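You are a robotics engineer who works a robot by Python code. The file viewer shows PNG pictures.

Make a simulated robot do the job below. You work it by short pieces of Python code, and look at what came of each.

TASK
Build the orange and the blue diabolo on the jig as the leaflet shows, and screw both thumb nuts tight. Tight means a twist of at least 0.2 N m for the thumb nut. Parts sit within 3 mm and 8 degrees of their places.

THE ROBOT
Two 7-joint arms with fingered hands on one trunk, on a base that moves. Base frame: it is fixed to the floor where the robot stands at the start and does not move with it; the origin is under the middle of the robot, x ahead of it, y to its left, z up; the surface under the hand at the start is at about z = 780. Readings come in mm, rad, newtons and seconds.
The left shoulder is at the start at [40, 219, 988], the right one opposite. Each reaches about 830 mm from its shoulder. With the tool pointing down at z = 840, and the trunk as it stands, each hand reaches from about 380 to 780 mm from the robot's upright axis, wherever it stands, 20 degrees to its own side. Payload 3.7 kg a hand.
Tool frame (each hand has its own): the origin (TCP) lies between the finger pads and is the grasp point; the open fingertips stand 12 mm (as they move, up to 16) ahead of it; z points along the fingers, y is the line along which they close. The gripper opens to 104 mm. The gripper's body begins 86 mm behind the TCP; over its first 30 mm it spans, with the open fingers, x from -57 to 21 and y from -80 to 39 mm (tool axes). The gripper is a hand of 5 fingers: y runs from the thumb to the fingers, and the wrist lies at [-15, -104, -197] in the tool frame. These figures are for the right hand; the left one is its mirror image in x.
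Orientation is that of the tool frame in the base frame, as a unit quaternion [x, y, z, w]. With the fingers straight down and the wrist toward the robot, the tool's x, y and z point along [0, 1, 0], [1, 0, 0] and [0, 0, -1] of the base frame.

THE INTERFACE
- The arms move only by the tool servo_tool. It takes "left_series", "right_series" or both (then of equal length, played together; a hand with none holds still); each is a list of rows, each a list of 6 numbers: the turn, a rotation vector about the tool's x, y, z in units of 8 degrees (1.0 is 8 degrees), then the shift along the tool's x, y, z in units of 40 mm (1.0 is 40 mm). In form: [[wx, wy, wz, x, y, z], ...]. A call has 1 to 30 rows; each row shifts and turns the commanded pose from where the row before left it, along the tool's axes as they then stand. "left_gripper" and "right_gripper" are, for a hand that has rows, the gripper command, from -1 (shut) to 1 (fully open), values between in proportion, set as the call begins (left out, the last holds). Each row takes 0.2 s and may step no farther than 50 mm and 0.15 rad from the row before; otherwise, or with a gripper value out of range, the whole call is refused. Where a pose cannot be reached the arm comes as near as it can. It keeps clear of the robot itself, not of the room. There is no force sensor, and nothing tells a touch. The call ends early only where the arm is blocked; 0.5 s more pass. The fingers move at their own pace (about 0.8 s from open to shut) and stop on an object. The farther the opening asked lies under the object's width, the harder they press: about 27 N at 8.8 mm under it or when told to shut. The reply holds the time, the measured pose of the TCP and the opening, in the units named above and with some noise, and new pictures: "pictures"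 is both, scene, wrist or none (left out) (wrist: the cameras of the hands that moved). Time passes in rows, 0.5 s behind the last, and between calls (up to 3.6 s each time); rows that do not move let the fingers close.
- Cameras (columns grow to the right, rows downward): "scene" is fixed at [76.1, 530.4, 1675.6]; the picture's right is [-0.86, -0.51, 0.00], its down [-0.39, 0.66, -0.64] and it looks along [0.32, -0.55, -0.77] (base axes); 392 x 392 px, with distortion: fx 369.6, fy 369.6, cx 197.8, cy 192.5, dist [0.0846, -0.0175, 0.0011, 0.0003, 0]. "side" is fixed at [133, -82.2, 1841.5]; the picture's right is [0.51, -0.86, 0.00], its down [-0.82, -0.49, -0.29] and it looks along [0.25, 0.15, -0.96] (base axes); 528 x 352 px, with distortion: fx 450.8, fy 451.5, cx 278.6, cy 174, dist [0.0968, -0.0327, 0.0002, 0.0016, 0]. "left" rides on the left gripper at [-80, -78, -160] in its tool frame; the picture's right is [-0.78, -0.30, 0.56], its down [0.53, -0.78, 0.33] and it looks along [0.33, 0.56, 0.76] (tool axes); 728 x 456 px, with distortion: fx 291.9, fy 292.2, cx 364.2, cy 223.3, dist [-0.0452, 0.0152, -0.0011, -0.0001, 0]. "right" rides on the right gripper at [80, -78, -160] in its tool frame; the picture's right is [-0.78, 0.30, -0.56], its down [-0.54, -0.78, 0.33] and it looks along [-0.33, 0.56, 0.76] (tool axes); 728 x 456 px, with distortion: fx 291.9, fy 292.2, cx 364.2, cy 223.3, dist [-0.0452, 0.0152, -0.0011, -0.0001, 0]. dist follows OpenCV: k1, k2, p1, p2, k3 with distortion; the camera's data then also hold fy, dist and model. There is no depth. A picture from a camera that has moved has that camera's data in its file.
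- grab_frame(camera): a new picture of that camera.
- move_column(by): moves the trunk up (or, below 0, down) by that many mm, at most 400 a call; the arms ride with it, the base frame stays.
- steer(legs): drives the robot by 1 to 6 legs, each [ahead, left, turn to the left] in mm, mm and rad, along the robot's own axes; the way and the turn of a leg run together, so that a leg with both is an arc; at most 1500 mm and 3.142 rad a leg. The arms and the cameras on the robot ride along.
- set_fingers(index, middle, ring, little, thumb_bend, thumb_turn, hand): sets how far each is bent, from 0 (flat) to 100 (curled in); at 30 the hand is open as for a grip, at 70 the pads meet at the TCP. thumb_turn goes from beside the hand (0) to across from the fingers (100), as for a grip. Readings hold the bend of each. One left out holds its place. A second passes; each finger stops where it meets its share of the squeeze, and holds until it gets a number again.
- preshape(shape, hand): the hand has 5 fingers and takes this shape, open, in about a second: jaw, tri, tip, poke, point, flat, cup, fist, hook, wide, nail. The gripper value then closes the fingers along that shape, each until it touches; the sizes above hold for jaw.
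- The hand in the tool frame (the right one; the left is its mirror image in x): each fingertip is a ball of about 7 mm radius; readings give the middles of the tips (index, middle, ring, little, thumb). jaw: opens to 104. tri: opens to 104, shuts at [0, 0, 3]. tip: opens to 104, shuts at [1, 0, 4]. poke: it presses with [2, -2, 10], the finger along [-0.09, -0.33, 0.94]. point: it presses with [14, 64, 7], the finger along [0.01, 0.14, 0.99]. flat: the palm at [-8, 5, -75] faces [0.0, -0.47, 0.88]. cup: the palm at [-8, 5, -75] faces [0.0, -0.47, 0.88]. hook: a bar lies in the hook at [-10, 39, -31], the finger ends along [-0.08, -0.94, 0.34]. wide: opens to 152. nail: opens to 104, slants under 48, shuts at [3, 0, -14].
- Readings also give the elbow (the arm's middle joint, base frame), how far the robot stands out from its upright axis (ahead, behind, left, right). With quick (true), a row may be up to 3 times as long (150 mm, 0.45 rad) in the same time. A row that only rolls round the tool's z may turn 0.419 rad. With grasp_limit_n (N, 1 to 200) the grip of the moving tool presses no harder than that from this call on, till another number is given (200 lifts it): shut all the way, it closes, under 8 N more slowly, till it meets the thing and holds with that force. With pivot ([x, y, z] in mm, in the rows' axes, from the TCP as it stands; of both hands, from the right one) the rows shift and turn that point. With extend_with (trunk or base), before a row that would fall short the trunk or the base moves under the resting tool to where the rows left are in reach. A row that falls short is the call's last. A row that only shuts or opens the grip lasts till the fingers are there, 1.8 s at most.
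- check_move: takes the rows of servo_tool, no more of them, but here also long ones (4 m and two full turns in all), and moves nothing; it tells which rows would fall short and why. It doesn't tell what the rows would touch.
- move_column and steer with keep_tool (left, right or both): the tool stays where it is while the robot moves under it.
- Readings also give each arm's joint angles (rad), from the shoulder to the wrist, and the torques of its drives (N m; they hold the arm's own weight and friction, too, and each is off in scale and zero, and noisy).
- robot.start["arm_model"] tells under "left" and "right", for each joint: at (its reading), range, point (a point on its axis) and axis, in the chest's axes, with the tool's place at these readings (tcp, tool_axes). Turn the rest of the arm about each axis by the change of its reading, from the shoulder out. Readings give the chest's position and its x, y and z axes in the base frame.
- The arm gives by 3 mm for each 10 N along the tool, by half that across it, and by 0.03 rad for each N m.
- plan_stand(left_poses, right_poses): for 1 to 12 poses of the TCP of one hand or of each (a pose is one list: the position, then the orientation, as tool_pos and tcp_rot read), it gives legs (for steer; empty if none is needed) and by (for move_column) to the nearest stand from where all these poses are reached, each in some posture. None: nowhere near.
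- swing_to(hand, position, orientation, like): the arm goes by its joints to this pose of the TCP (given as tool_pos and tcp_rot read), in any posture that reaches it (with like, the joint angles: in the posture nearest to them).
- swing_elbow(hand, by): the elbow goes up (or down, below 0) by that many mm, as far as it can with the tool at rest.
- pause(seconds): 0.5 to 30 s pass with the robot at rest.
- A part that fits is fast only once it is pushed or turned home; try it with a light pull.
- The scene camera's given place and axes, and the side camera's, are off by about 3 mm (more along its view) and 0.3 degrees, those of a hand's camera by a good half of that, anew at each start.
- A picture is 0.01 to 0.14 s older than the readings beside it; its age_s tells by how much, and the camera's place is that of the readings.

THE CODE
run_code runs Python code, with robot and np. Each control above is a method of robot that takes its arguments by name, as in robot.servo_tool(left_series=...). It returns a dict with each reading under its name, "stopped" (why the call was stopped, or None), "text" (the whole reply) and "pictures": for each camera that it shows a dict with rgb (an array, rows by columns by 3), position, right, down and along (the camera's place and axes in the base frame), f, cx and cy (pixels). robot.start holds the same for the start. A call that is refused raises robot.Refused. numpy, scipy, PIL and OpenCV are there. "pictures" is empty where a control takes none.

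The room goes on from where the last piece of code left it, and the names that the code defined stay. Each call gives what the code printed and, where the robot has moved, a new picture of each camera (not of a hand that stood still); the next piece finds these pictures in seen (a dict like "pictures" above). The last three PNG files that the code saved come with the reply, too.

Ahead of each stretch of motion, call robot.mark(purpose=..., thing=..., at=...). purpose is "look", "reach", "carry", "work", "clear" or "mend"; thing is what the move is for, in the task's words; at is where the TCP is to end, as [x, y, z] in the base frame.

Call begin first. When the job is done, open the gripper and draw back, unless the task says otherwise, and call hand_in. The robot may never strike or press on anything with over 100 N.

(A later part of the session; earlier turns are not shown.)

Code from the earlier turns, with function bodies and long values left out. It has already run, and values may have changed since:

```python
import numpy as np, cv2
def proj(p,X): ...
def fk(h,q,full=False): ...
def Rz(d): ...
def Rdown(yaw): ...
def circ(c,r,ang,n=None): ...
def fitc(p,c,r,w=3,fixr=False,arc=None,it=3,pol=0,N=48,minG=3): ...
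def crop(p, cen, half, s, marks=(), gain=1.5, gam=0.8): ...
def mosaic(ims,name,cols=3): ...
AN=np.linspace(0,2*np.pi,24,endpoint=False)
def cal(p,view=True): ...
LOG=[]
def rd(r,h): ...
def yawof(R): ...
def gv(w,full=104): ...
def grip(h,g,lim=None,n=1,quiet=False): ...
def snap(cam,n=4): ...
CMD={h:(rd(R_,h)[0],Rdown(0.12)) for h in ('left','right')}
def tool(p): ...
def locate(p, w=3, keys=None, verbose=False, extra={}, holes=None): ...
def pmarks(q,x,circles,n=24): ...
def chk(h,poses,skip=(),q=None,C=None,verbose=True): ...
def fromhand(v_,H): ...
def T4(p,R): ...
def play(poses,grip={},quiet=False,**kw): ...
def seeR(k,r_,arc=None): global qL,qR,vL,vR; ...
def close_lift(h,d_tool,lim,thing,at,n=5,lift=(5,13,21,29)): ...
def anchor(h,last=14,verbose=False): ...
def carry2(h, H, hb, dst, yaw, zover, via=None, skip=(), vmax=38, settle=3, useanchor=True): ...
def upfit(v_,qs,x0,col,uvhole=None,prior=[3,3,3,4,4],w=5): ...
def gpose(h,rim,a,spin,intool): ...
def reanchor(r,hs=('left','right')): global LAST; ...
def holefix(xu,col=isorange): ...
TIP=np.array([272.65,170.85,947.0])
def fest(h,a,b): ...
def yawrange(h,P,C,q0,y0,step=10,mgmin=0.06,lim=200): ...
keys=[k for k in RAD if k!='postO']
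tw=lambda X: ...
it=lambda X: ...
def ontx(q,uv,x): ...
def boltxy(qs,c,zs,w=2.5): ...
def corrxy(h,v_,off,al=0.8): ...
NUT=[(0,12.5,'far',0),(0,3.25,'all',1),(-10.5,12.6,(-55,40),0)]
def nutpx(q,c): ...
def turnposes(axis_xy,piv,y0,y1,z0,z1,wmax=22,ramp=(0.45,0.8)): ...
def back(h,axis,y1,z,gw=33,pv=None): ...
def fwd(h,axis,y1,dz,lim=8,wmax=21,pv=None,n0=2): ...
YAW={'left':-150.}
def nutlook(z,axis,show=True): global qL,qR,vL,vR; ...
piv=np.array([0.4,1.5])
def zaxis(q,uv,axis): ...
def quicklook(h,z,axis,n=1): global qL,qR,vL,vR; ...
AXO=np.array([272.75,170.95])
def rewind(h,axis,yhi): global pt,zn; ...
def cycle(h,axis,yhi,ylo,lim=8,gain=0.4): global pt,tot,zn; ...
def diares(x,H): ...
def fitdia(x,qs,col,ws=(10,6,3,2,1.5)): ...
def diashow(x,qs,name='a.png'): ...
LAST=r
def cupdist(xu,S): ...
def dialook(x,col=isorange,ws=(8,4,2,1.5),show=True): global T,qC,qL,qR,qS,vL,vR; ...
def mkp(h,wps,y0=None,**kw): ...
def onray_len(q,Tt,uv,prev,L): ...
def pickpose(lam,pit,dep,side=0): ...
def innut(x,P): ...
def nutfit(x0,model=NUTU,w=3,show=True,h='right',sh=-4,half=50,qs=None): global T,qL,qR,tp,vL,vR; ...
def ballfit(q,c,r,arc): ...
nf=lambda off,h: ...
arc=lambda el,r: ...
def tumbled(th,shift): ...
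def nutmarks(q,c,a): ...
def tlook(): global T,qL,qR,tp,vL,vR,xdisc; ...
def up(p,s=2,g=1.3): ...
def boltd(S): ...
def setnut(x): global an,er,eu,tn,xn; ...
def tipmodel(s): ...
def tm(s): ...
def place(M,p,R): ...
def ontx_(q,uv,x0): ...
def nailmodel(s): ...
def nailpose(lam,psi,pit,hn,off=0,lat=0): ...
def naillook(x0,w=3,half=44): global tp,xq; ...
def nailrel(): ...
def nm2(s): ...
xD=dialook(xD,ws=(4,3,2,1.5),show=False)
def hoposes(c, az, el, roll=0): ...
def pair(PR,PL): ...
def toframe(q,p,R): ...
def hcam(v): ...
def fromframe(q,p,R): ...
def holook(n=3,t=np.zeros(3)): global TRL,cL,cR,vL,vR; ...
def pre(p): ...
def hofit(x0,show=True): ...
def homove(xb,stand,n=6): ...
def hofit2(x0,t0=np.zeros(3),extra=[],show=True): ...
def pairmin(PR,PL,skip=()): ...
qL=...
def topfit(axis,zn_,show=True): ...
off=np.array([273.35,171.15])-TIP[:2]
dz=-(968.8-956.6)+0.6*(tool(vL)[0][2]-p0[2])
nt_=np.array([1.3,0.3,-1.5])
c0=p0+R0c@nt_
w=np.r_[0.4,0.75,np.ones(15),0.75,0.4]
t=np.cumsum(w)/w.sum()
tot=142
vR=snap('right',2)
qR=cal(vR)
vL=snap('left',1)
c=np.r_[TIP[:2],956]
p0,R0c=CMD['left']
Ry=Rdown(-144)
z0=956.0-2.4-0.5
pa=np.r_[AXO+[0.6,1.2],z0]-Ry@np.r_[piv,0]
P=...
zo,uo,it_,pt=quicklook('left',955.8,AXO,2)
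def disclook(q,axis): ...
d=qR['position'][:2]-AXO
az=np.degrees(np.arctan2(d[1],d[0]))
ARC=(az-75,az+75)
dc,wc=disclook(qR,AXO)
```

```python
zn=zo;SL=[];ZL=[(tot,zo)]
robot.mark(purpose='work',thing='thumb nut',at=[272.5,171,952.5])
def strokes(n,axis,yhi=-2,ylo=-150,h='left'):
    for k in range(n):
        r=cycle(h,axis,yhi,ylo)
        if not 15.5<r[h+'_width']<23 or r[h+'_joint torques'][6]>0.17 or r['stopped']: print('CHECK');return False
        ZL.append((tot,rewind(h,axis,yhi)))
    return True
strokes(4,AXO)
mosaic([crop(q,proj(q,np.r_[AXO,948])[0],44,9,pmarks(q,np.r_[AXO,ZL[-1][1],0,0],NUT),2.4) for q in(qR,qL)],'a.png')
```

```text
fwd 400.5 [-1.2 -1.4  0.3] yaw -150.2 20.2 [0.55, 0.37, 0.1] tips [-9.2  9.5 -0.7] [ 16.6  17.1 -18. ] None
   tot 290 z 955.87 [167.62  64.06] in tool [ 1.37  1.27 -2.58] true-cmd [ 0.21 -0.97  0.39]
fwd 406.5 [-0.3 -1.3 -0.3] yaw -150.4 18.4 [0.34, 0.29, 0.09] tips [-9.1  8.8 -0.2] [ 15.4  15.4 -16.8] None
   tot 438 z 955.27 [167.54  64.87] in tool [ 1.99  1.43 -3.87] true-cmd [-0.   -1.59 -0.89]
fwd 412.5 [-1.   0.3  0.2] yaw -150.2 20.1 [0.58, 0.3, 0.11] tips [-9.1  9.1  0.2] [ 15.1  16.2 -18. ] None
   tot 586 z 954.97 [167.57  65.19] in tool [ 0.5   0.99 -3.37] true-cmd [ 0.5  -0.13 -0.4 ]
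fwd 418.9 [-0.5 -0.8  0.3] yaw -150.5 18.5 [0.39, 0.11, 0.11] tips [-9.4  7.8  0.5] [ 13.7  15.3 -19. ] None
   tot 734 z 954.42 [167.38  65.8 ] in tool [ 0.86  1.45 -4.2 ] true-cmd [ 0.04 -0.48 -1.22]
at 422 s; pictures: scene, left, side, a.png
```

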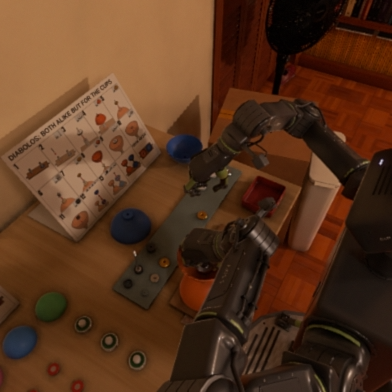

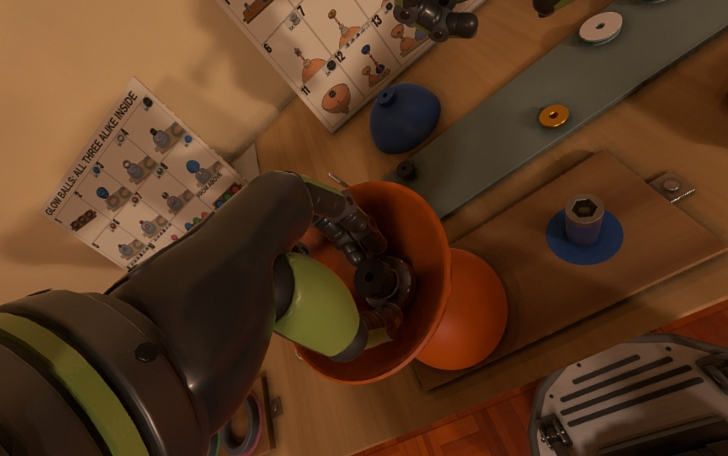

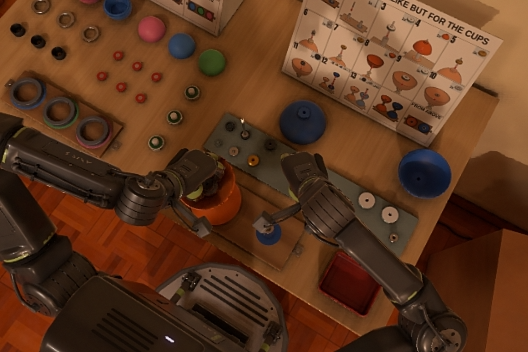

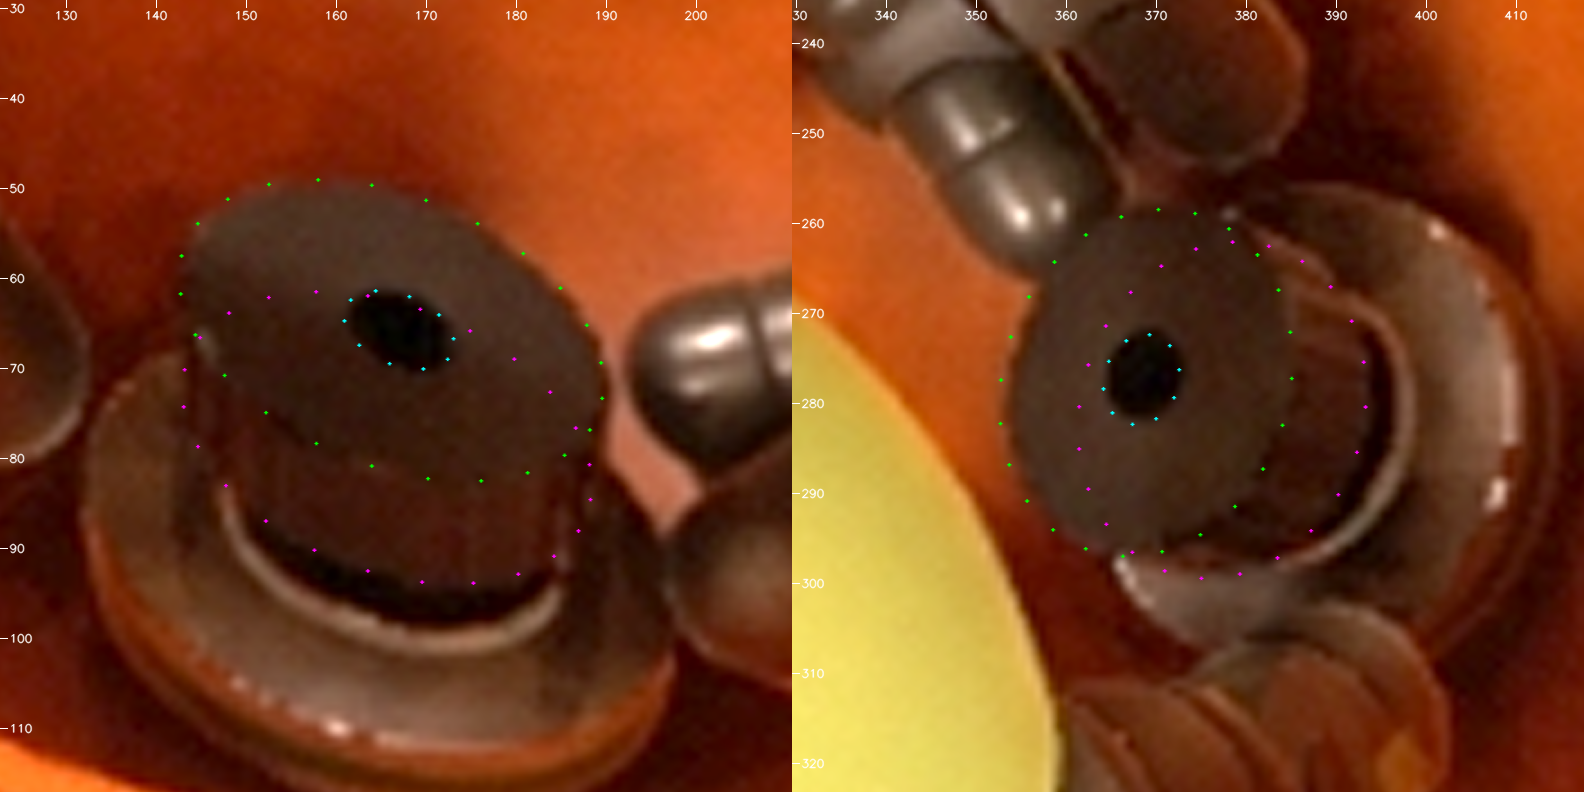

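```python
strokes(4,AXO)
print([(t,round(z+t/360,2)) for t,z in ZL])
mosaic([crop(q,proj(q,np.r_[AXO,948])[0],44,9,pmarks(q,np.r_[AXO,ZL[-1][1],0,0],NUT),2.4) for q in(qR,qL)],'a.png')
```

```text
fwd 425.3 [ 0.3 -0.7  0.7] yaw -150.0 17.4 [0.89, 0.2, 0.13] tips [-8.7  9.7 -1.3] [ 14.8  15.2 -18.4] None
   tot 882 z 954.00 [167.63  66.31] in tool [ 0.06  1.55 -2.54] true-cmd [-0.02  0.35  0.42]
fwd 431.3 [-0.  -1.6  0.3] yaw -150.2 17.7 [0.49, 0.29, 0.09] tips [-8.6  9.2  0.3] [ 14.5  15.3 -18.4] None
   tot 1030 z 953.72 [167.05  66.69] in tool [ 0.28  0.31 -3.01] true-cmd [ 1.19  0.07 -0.04]
fwd 437.5 [ 0.6 -0.5 -0.2] yaw -150.1 20.5 [0.44, 0.05, 0.01] tips [-8.1  8.6  0.5] [ 18.3  16.9 -17.3] None
   tot 1178 z 953.28 [167.86  67.26] in tool [ 0.81  1.27 -4.05] true-cmd [ 0.23 -0.41 -1.09]
fwd 443.6 [-2.  -2.1  0.1] yaw -150.3 17.2 [0.64, 0.35, 0.09] tips [-9.   7.3 -0.3] [ 16.3  16.6 -17.1] None
   tot 1326 z 952.62 [167.85  67.67] in tool [ 1.33  2.43 -3.23] true-cmd [-0.97 -0.88 -0.26]
[(142, np.float64(956.29)), (290, np.float64(956.68)), (438, np.float64(956.48)), (586, np.float64(956.6)), (734, np.float64(956.46)), (882, np.float64(956.45)), (1030, np.float64(956.58)), (1178, np.float64(956.55)), (1326, np.float64(956.3))]
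at 447 s; pictures: scene, side, a.png
```

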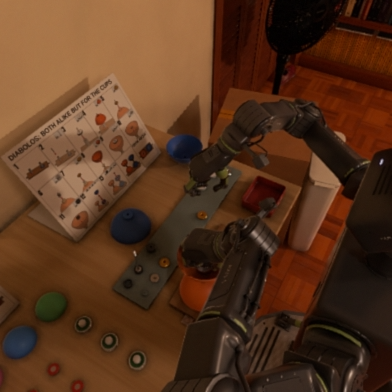

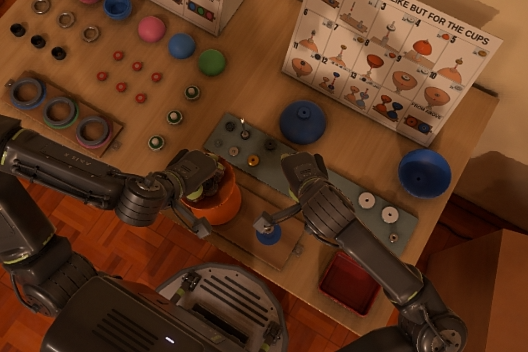

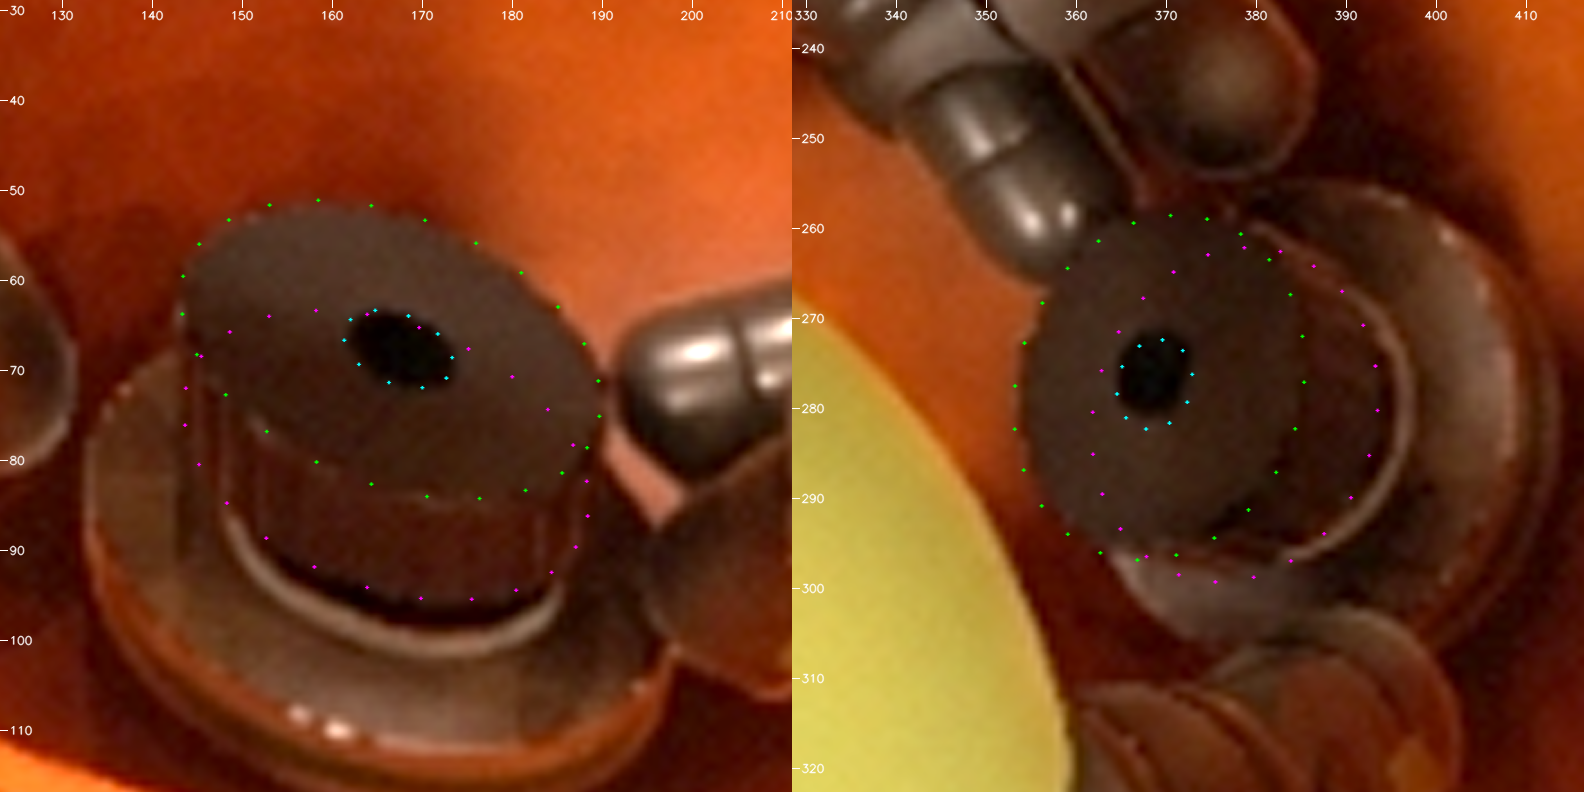

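```python
def gray(v): return cv2.cvtColor(np.asarray(v['rgb'],np.float32),cv2.COLOR_RGB2GRAY)
def shift(a,b,box):
    u0,v0,u1,v1=box;s=6
    A=cv2.resize(a[v0:v1,u0:u1],None,fx=s,fy=s,interpolation=cv2.INTER_CUBIC);B=cv2.resize(b[v0-7:v1+7,u0-7:u1+7],None,fx=s,fy=s,interpolation=cv2.INTER_CUBIC)
    m=cv2.matchTemplate(B,A,cv2.TM_CCOEFF_NORMED);_,c,_,l=cv2.minMaxLoc(m);return np.round([l[0]/s-7,l[1]/s-7],1).tolist(),round(c,2)
BOX={'thumb':(358,300,398,332),'idx':(340,236,362,262),'mid':(362,236,390,258)}
def firmgrip(h,axis,ztop=-1.9,gain=0.6):
    global REF,TQ
    p,R=CMD[h];CMD[h]=(p+gain*(pt-p),R);p1=np.r_[axis,zn+ztop]-R@np.r_[piv,0]
    play({h:[(p1,R)]*4},{h:gv(11)},quiet=True,grasp_limit_n=200);REF=gray(snap(h,1));TQ=[];tshow(h,0)
def tshow(h,d):
    global vL
    r=LAST;vL=snap(h,1);g=gray(vL);q=hcam(vL);f=fitc(q,np.array([piv[0],piv[1],-2.]),3.25,4,pol=1,N=32)
    TQ.append(r[h+'_joint torques'][6])
    print('tot %d yaw %.1f (%.1f) w %.1f t7 %.2f'%(tot,yawof(rd(r,h)[1]),YAW[h],r[h+'_width'],TQ[-1]),'nut',f[0][:2].round(1) if f else None,{k:shift(REF,g,b)[0] for k,b in BOX.items()},'x',np.array(r[h+'_fingertips'])[[0,1,4],0])
def tstep(h,axis,d,wmax=12):
    global tot,zn
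    p,R=CMD[h];n=int(np.ceil(d/wmax));P=[]
    c=p+R@np.r_[piv,0]
    for k in range(1,n+1):
        y=YAW[h]-d*k/n;P.append((c-[0,0,d*k/n/360]-Rdown(y)@np.r_[piv,0],Rdown(y)))
    play({h:P},quiet=True);YAW[h]-=d;tot+=d;zn-=d/360;tshow(h,d)
zn=956.5-tot/360
firmgrip('left',AXO)
tstep('left',AXO,50,17)
mosaic([crop(vL,(375,280),56,8,[],2.4)],'a.png')
```

```text
tot 1326 yaw -2.1 (-2.0) w 16.1 t7 0.11 nut [0.2 1.1] {'thumb': [0.0, 0.0], 'idx': [0.0, 0.0], 'mid': [0.0, 0.0]} x [-9.2  8.2 -0.8]
tot 1376 yaw -51.9 (-52.0) w 17.0 t7 0.07 nut [0.2 0.8] {'thumb': [0.5, 0.5], 'idx': [0.3, -0.7], 'mid': [0.7, -0.3]} x [-9.2  8.4 -1.1]
at 449 s; pictures: scene, left, side, a.png
```

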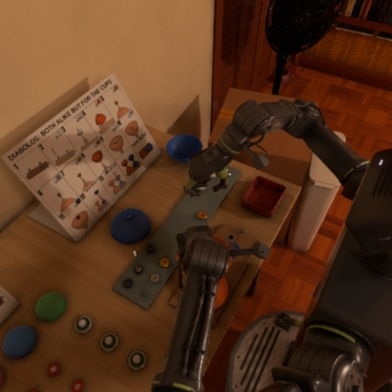

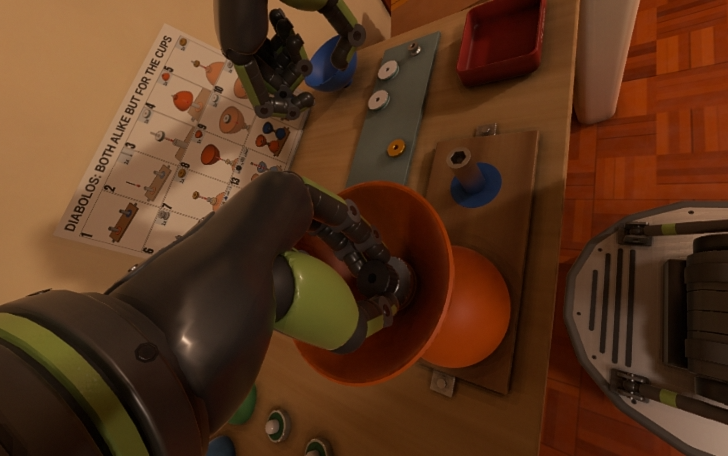

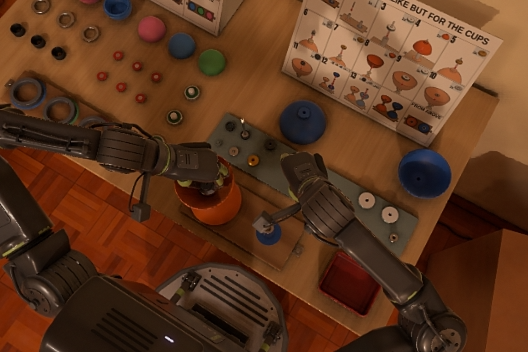

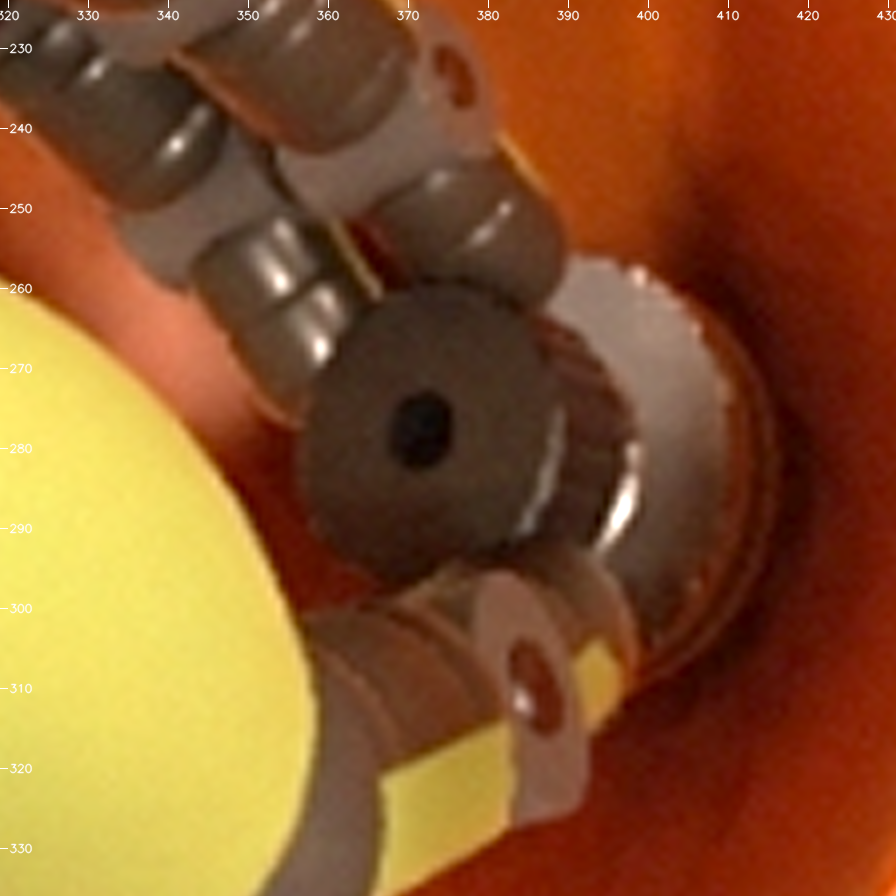

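```python
def seated(h):
    g=gray(vL);s=[shift(REF,g,b)[0] for b in BOX.values()]
    return TQ[-1]>0.165 or abs(s[0][0]-0.5*(s[1][0]+s[2][0]))>1.6 or LAST[h+'_width']<14.5
for d in(38,24,18,18):
    tstep('left',AXO,d,19)
    if seated('left'): print('seated?');break
mosaic([crop(vL,(375,280),56,8,[],2.4)],'a.png')
```

```text
tot 1414 yaw -90.3 (-90.0) w 16.5 t7 0.03 nut [0.  0.3] {'thumb': [-0.3, 0.2], 'idx': [6.7, 3.8], 'mid': [1.3, -0.5]} x [-11.    8.4   0. ]
seated?
at 450 s; pictures: scene, left, side, a.png
```

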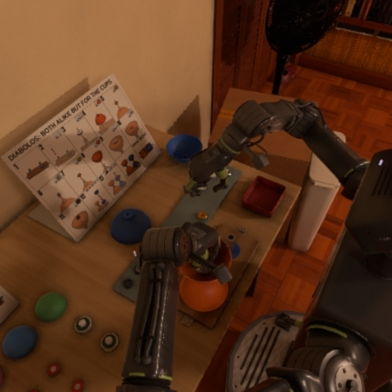

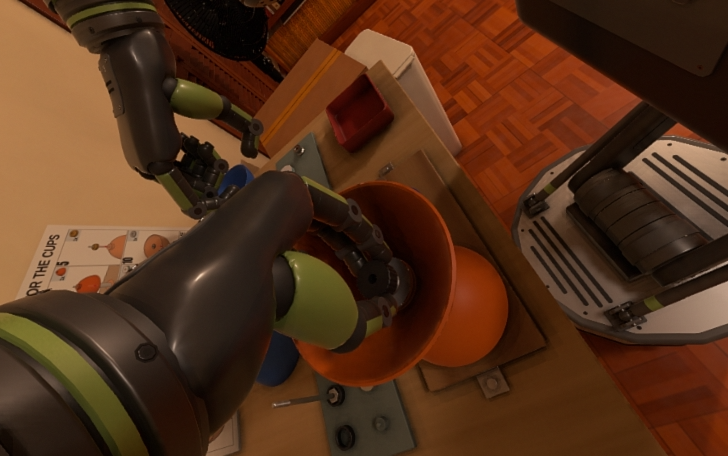

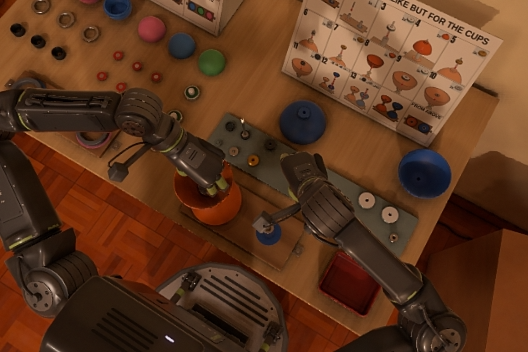

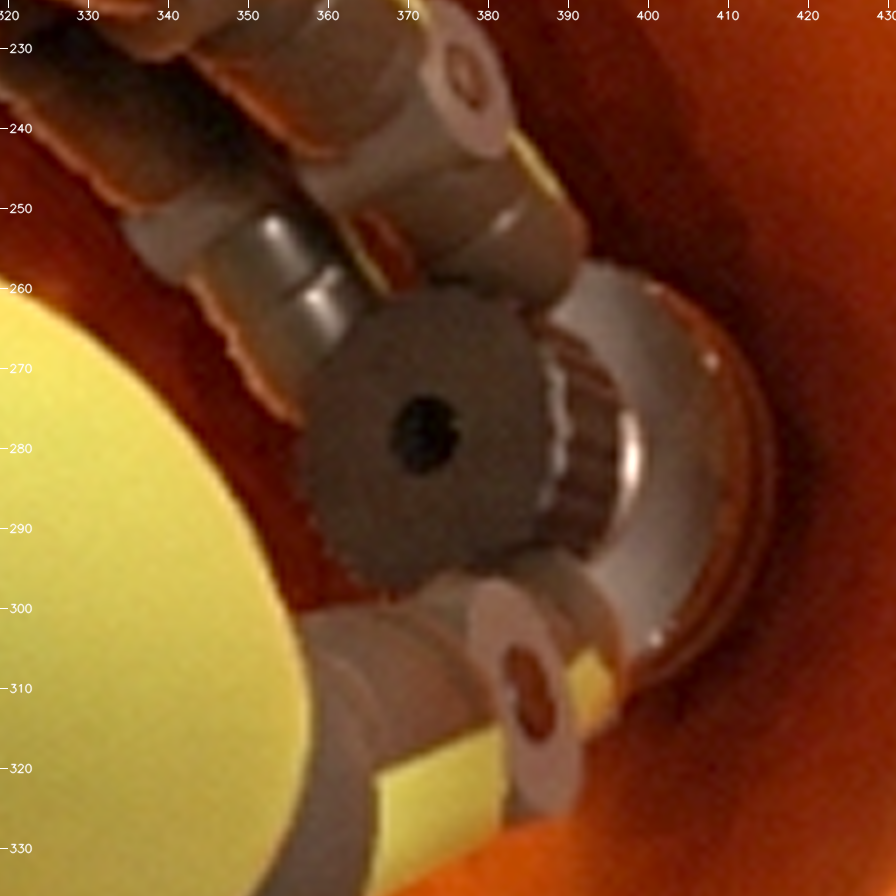

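```python
BOX={'thumb':(376,296,398,330),'mid':(334,244,360,268),'idx':(366,224,392,258)}
def tshow(h,d):
    global vL,REF,DS
    r=LAST;vL=snap(h,1);g=gray(vL);q=hcam(vL);f=fitc(q,np.array([piv[0],piv[1],-2.]),3.25,4,pol=1,N=32)
    TQ.append(r[h+'_joint torques'][6]);DS={k:shift(REF,g,b) for k,b in BOX.items()};REF=g
    print('tot %d yaw %.1f (%.1f) w %.1f t7 %.2f'%(tot,yawof(rd(r,h)[1]),YAW[h],r[h+'_width'],TQ[-1]),'nut',f[0][:2].round(1) if f else None,{k:v[0] for k,v in DS.items()},'x',np.array(r[h+'_fingertips'])[[0,1,4],0])
def seated(h):
    return TQ[-1]>0.165 or DS['thumb'][0][0]-DS['idx'][0][0]>1.5 or LAST[h+'_width']<14.5
REF=gray(vL)
for d in(24,18,18):
    tstep('left',AXO,d,13)
    if seated('left'): print('seated?');break
mosaic([crop(vL,(375,280),56,8,[],2.4)],'a.png')
```

```text
tot 1438 yaw -114.2 (-114.0) w 16.5 t7 0.12 nut [0.  0.3] {'thumb': [0.3, -0.3], 'mid': [4.8, 7.0], 'idx': [0.2, 0.0]} x [-11.    8.4   0. ]
tot 1456 yaw -132.1 (-132.0) w 16.5 t7 0.13 nut [-0.1  0.4] {'thumb': [0.0, 0.0], 'mid': [4.3, 7.0], 'idx': [0.2, 0.2]} x [-11.    8.6   0. ]
tot 1474 yaw -150.3 (-150.0) w 16.2 t7 0.08 nut [-0.3  0.7] {'thumb': [0.8, -0.7], 'mid': [-0.2, 1.3], 'idx': [0.0, -0.2]} x [-10.    9.4  -0.8]
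at 453 s; pictures: scene, left, side, a.png
```

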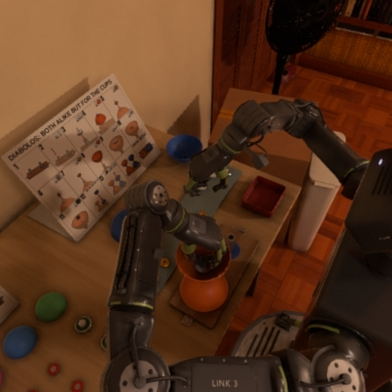

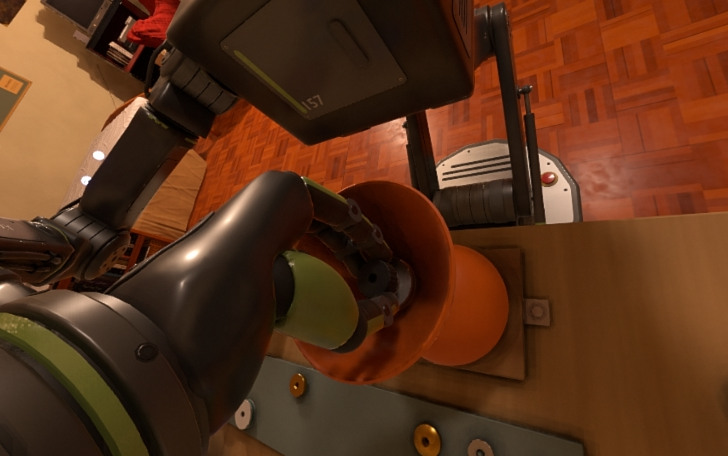

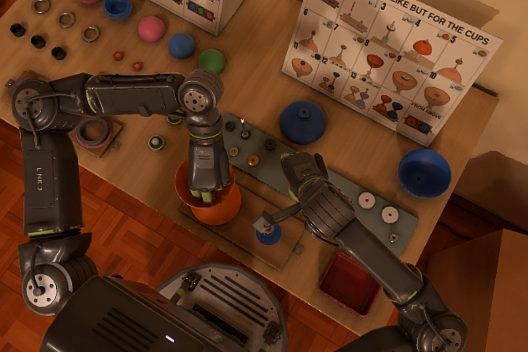

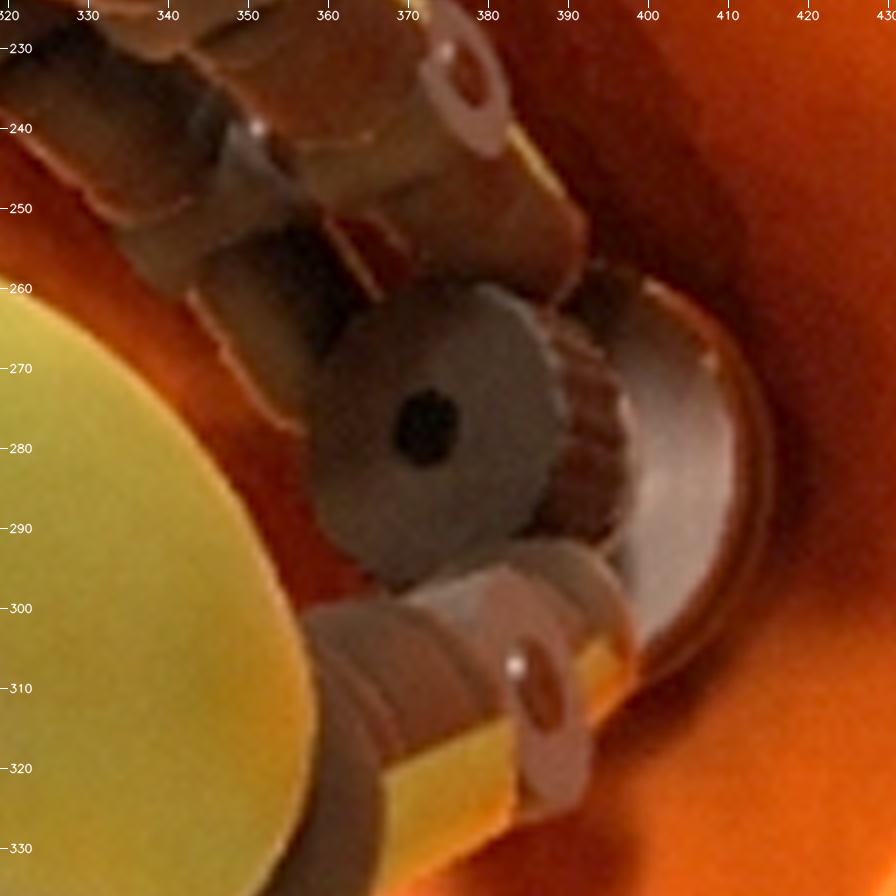

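```python
def rewind2(h,axis,yhi):
    global zn,pt
    r=back(h,axis,yhi,CMD[h][0][2])
    zo,uo,it_,pt=quicklook(h,zn,axis,2);print('   tot',tot,'z %.2f (line %.2f)'%(zo,zn),uo,'in tool',it_,'true-cmd',pt-CMD[h][0],'t7',r[h+'_joint torques'][6]);return zo
rewind2('left',AXO,-2)
firmgrip('left',AXO)
for k in range(8):
    tstep('left',AXO,16,16)
    if seated('left'): print('seated?');break
mosaic([crop(vL,(375,280),56,8,[],2.4)],'a.png')
```

```text
tot 1474 z 952.73 (line 952.41) [167.71  68.89] in tool [ 0.65  1.43 -1.89] true-cmd [ 0.07 -0.24  0.01] t7 0.12
tot 1474 yaw -2.1 (-2.0) w 16.9 t7 0.06 nut [0.7 1.6] {'thumb': [0.0, 0.0], 'mid': [0.0, 0.0], 'idx': [0.0, 0.0]} x [-9.1  8.6  0. ]
tot 1490 yaw -17.7 (-18.0) w 17.2 t7 0.12 nut [0.3 1.4] {'thumb': [0.3, -0.8], 'mid': [0.2, 0.2], 'idx': [-0.7, -0.7]} x [-9.1  8.6  1.1]
tot 1506 yaw -33.9 (-34.0) w 16.8 t7 0.09 nut [0.  1.2] {'thumb': [-0.2, 0.0], 'mid': [-7.0, 7.0], 'idx': [0.2, -0.2]} x [-9.1  8.6  0.5]
tot 1522 yaw -49.9 (-50.0) w 17.4 t7 0.08 nut [0.5 1.2] {'thumb': [-0.5, 0.3], 'mid': [-0.8, 0.0], 'idx': [-0.5, 0.0]} x [-9.1 10.1  0.5]
tot 1538 yaw -65.8 (-66.0) w 17.0 t7 0.08 nut [0.2 1. ] {'thumb': [-0.5, 0.5], 'mid': [1.7, -2.3], 'idx': [0.0, 0.0]} x [-9.1  8.7  0.5]
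tot 1554 yaw -82.2 (-82.0) w 17.2 t7 0.00 nut [0.1 1.2] {'thumb': [0.5, -1.0], 'mid': [-1.0, 0.0], 'idx': [0.0, -0.3]} x [-9.1  8.7 -0.2]
tot 1570 yaw -97.9 (-98.0) w 17.7 t7 0.06 nut [-0.1  1.5] {'thumb': [0.2, -0.5], 'mid': [-0.3, -0.7], 'idx': [-0.2, -0.5]} x [-9.1  8.7 -0.6]
tot 1586 yaw -114.1 (-114.0) w 16.4 t7 -0.04 nut [-0.1  1.2] {'thumb': [-0.5, 0.2], 'mid': [5.2, 7.0], 'idx': [0.7, 0.8]} x [-9.1  8.7 -0.5]
tot 1602 yaw -130.0 (-130.0) w 16.5 t7 0.02 nut [-3.9 -0.3] {'thumb': [-1.7, 0.7], 'mid': [0.8, 2.3], 'idx': [-1.2, -1.5]} x [-7.5  9.2  1. ]
at 464 s; pictures: scene, left, side, a.png
```

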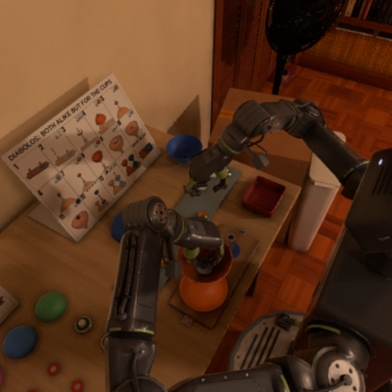

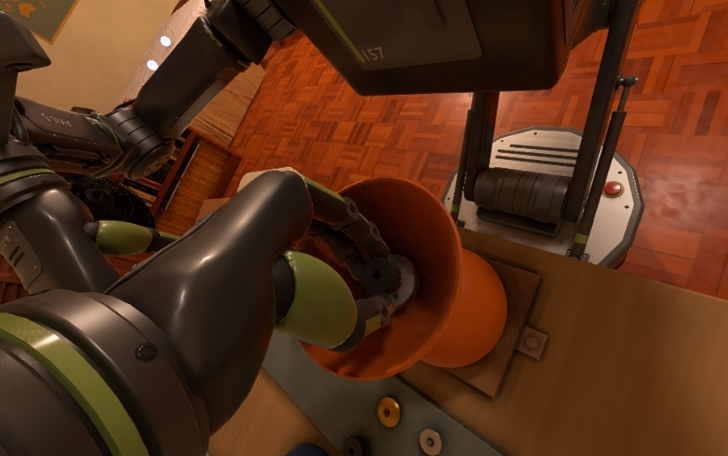

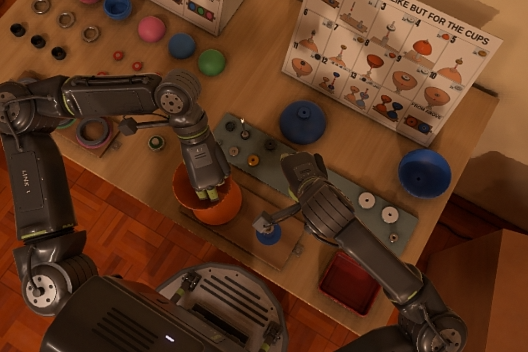

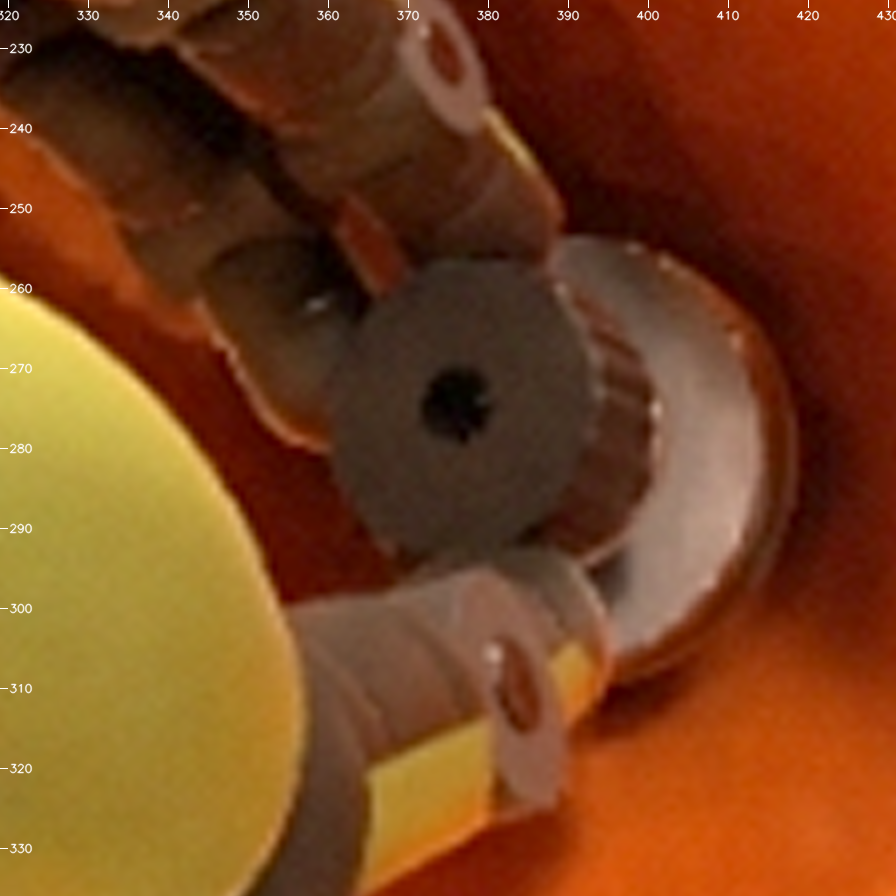

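```python
def torq(h,n=3):
    global LAST
    o=[]
    for k in range(n):
        r=robot.pause(seconds=0.5);LAST=r;LOG.append({k:v for k,v in r.items() if k!='pictures'});o.append(r[h+'_joint torques'])
    o=np.array(o);print('t7',o[:,6],'mean',o.mean(0).round(2),'w',r[h+'_width'],np.array(r[h+'_fingertips'])[[0,1,4]].tolist(),r[h+'_bend']);return o
o=torq('left',3)
xD=dialook(xD,ws=(5,3,2,1.5),show=False)
vL=snap('left',3);mosaic([crop(vL,(375,280),56,8,[],2.6),crop(qR,(166,75),56,8,[],2.6)],'a.png')
for r in LOG[-14:]: print(r['time_s'],r['left_joint torques'],r['left_bend'])
```

```text
t7 [0.01 0.01 0.  ] mean [12.28 -0.58  5.56 -1.22  0.84  0.13  0.01] w 16.3 [[-9.0, 19.0, 5.2], [9.2, 13.1, 3.1], [1.0, -16.2, 1.1]] [61.0, 66.0, 100.0, 100.0, 63.0, 100.0]
tcp [273.58 172.47 950.29] dia [271.48 171.9  878.06  -1.55   2.12] e 0.19 tilt 2.6 dir 126 head top [272.13 171.01 854.08]
452.9 [12.79, -0.14, 5.25, -1.6, 0.45, 0.21, 0.08] [63.0, 65.0, 100.0, 100.0, 62.0, 100.0]
456.0 [7.23, -2.02, 3.19, -3.61, -0.82, 0.2, 0.12] [57.0, 57.0, 95.0, 96.0, 57.0, 100.0]
457.7 [8.15, -1.64, 3.6, -4.21, -0.69, 0.1, 0.06] [63.0, 64.0, 100.0, 100.0, 63.0, 100.0]
459.0 [9.19, -2.6, 4.82, -4.08, -0.94, 0.59, 0.12] [63.0, 64.0, 100.0, 100.0, 62.0, 100.0]
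459.7 [8.56, -2.24, 4.69, -3.72, -0.65, 0.83, 0.09] [63.0, 64.0, 100.0, 100.0, 62.0, 100.0]
460.4 [9.61, -2.2, 5.26, -3.52, -0.48, 1.12, 0.08] [63.0, 64.0, 100.0, 100.0, 62.0, 100.0]
461.1 [10.51, -1.86, 5.56, -2.8, -0.01, 1.15, 0.08] [63.0, 64.0, 100.0, 100.0, 62.0, 100.0]
461.9 [10.45, -2.41, 6.39, -2.95, 0.46, 0.96, 0.0] [63.0, 64.0, 100.0, 100.0, 62.0, 100.0]
462.6 [12.11, -0.98, 6.06, -2.2, 0.66, 0.92, 0.06] [63.0, 64.0, 100.0, 100.0, 62.0, 100.0]
463.4 [11.8, -0.82, 5.94, -2.22, 0.84, 0.24, -0.04] [62.0, 64.0, 100.0, 100.0, 62.0, 100.0]
464.3 [11.96, -0.95, 5.82, -1.35, 0.96, -0.09, 0.02] [61.0, 66.0, 100.0, 100.0, 63.0, 100.0]
464.8 [12.26, -0.88, 5.48, -1.26, 0.86, 0.14, 0.01] [61.0, 66.0, 100.0, 100.0, 63.0, 100.0]
465.3 [12.28, -0.63, 5.64, -1.27, 0.84, 0.13, 0.01] [61.0, 66.0, 100.0, 100.0, 63.0, 100.0]
465.8 [12.29, -0.24, 5.57, -1.12, 0.82, 0.13, 0.0] [61.0, 66.0, 100.0, 100.0, 63.0, 100.0]
at 466 s; pictures: scene, side, a.png
```

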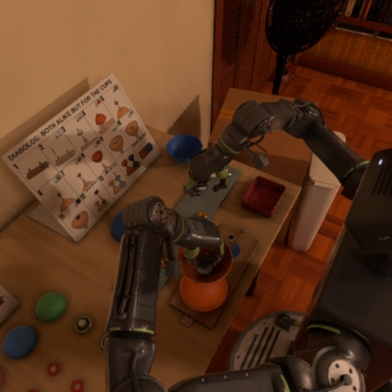

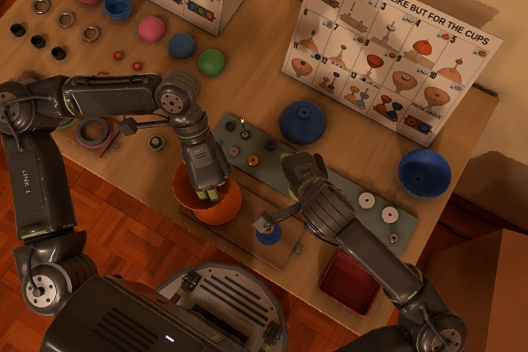

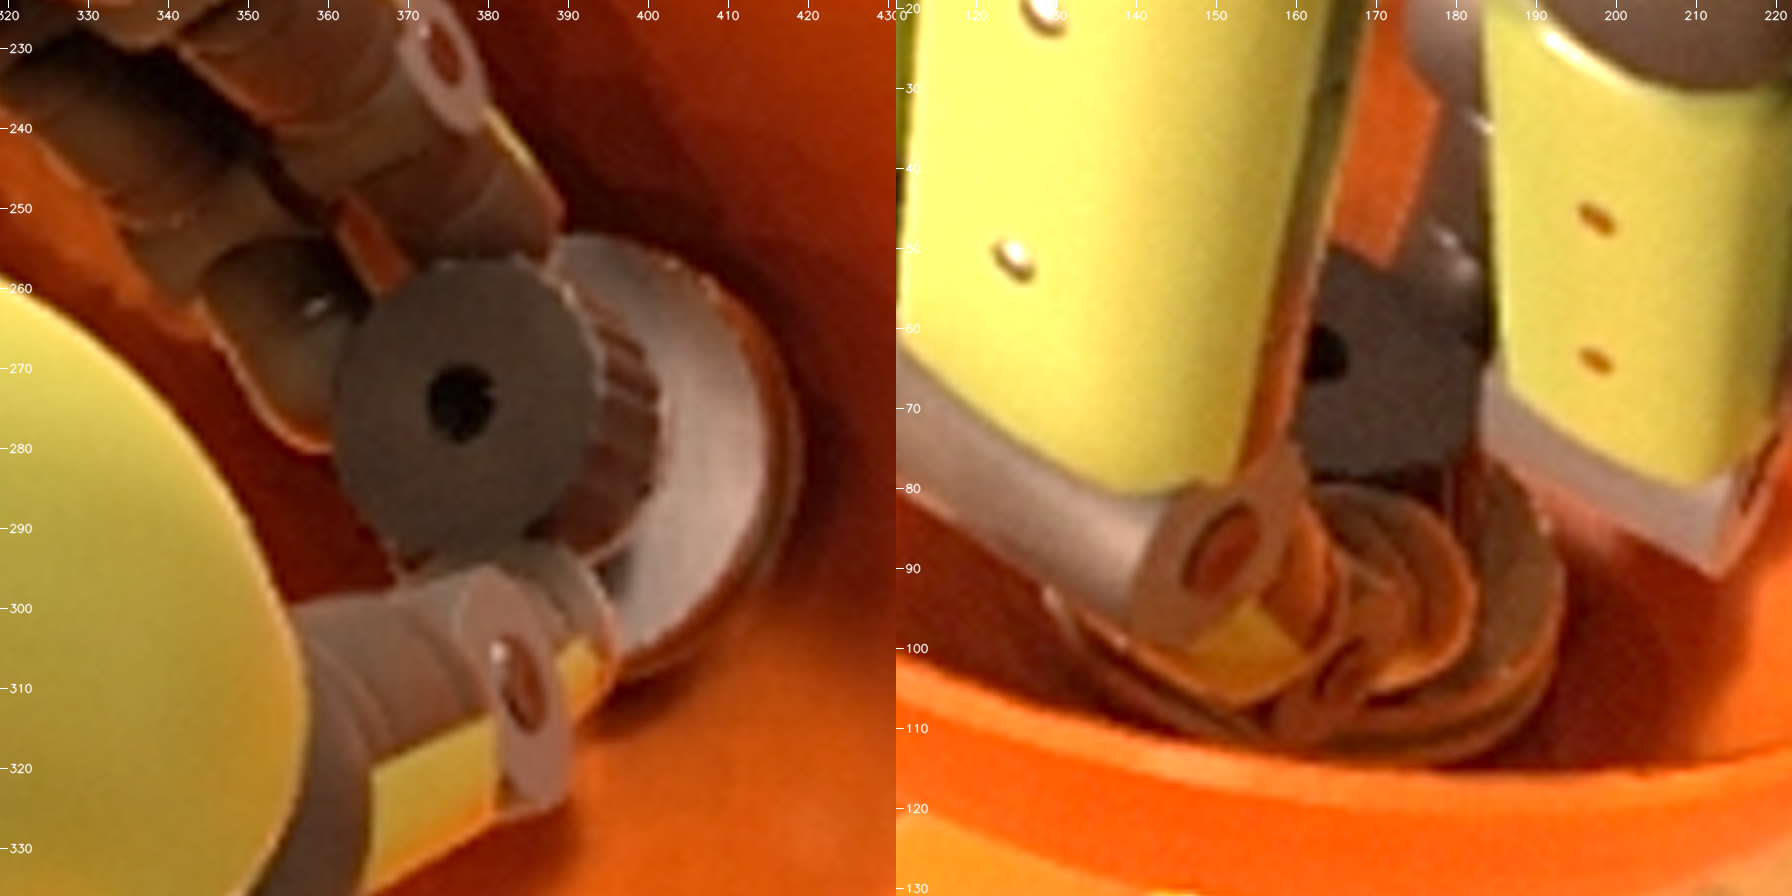

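```python
grip('left',gv(33),n=2,quiet=True)
o2=torq('left',2);print((o.mean(0)-o2.mean(0)).round(3))
q=np.array(LAST['left_joint angles']);p,Rt,pts,axs=fk('left',q,True)
J=np.c_[np.cross(axs,p-pts)@Rt/1000,axs@Rt];print(J.round(3))
zn=952.2
rewind2('left',AXO,-2)
vR=snap('right',6);vL=snap('left',4)
mosaic([crop(vR,(166,78),36,12,[],3),crop(vL,(378,280),36,12,[],3)],'a.png');NUTREF=vR
```

```text
t7 [0.08 0.1 ] mean [12.16 -0.2   5.41 -1.45  0.7   0.44  0.09] w 34.9 [[-9.2, 23.2, 4.7], [9.7, 24.3, 3.3], [-0.2, -24.6, 3.1]] [57.0, 58.0, 95.0, 96.0, 56.0, 100.0]
[ 0.12 -0.38  0.15  0.23  0.14 -0.3  -0.08]
[[ 0.03 -0.03 -0.29  0.64  0.77  0.  ]
 [-0.09 -0.26 -0.04 -0.28  0.24 -0.93]
 [ 0.07  0.08 -0.28 -0.06  0.96  0.27]
 [-0.21  0.2   0.12  0.3  -0.24  0.92]
 [-0.09  0.18 -0.1  -0.91 -0.37  0.2 ]
 [ 0.2   0.09 -0.03 -0.42  0.72 -0.55]
 [-0.04  0.01 -0.01 -0.   -0.6  -0.8 ]]
   tot 1602 z 952.28 (line 952.20) [167.61  68.53] in tool [-0.09  1.99 -2.95] true-cmd [-0.48  0.5  -0.9 ] t7 0.03
at 471 s; pictures: scene, left, side, a.png
```

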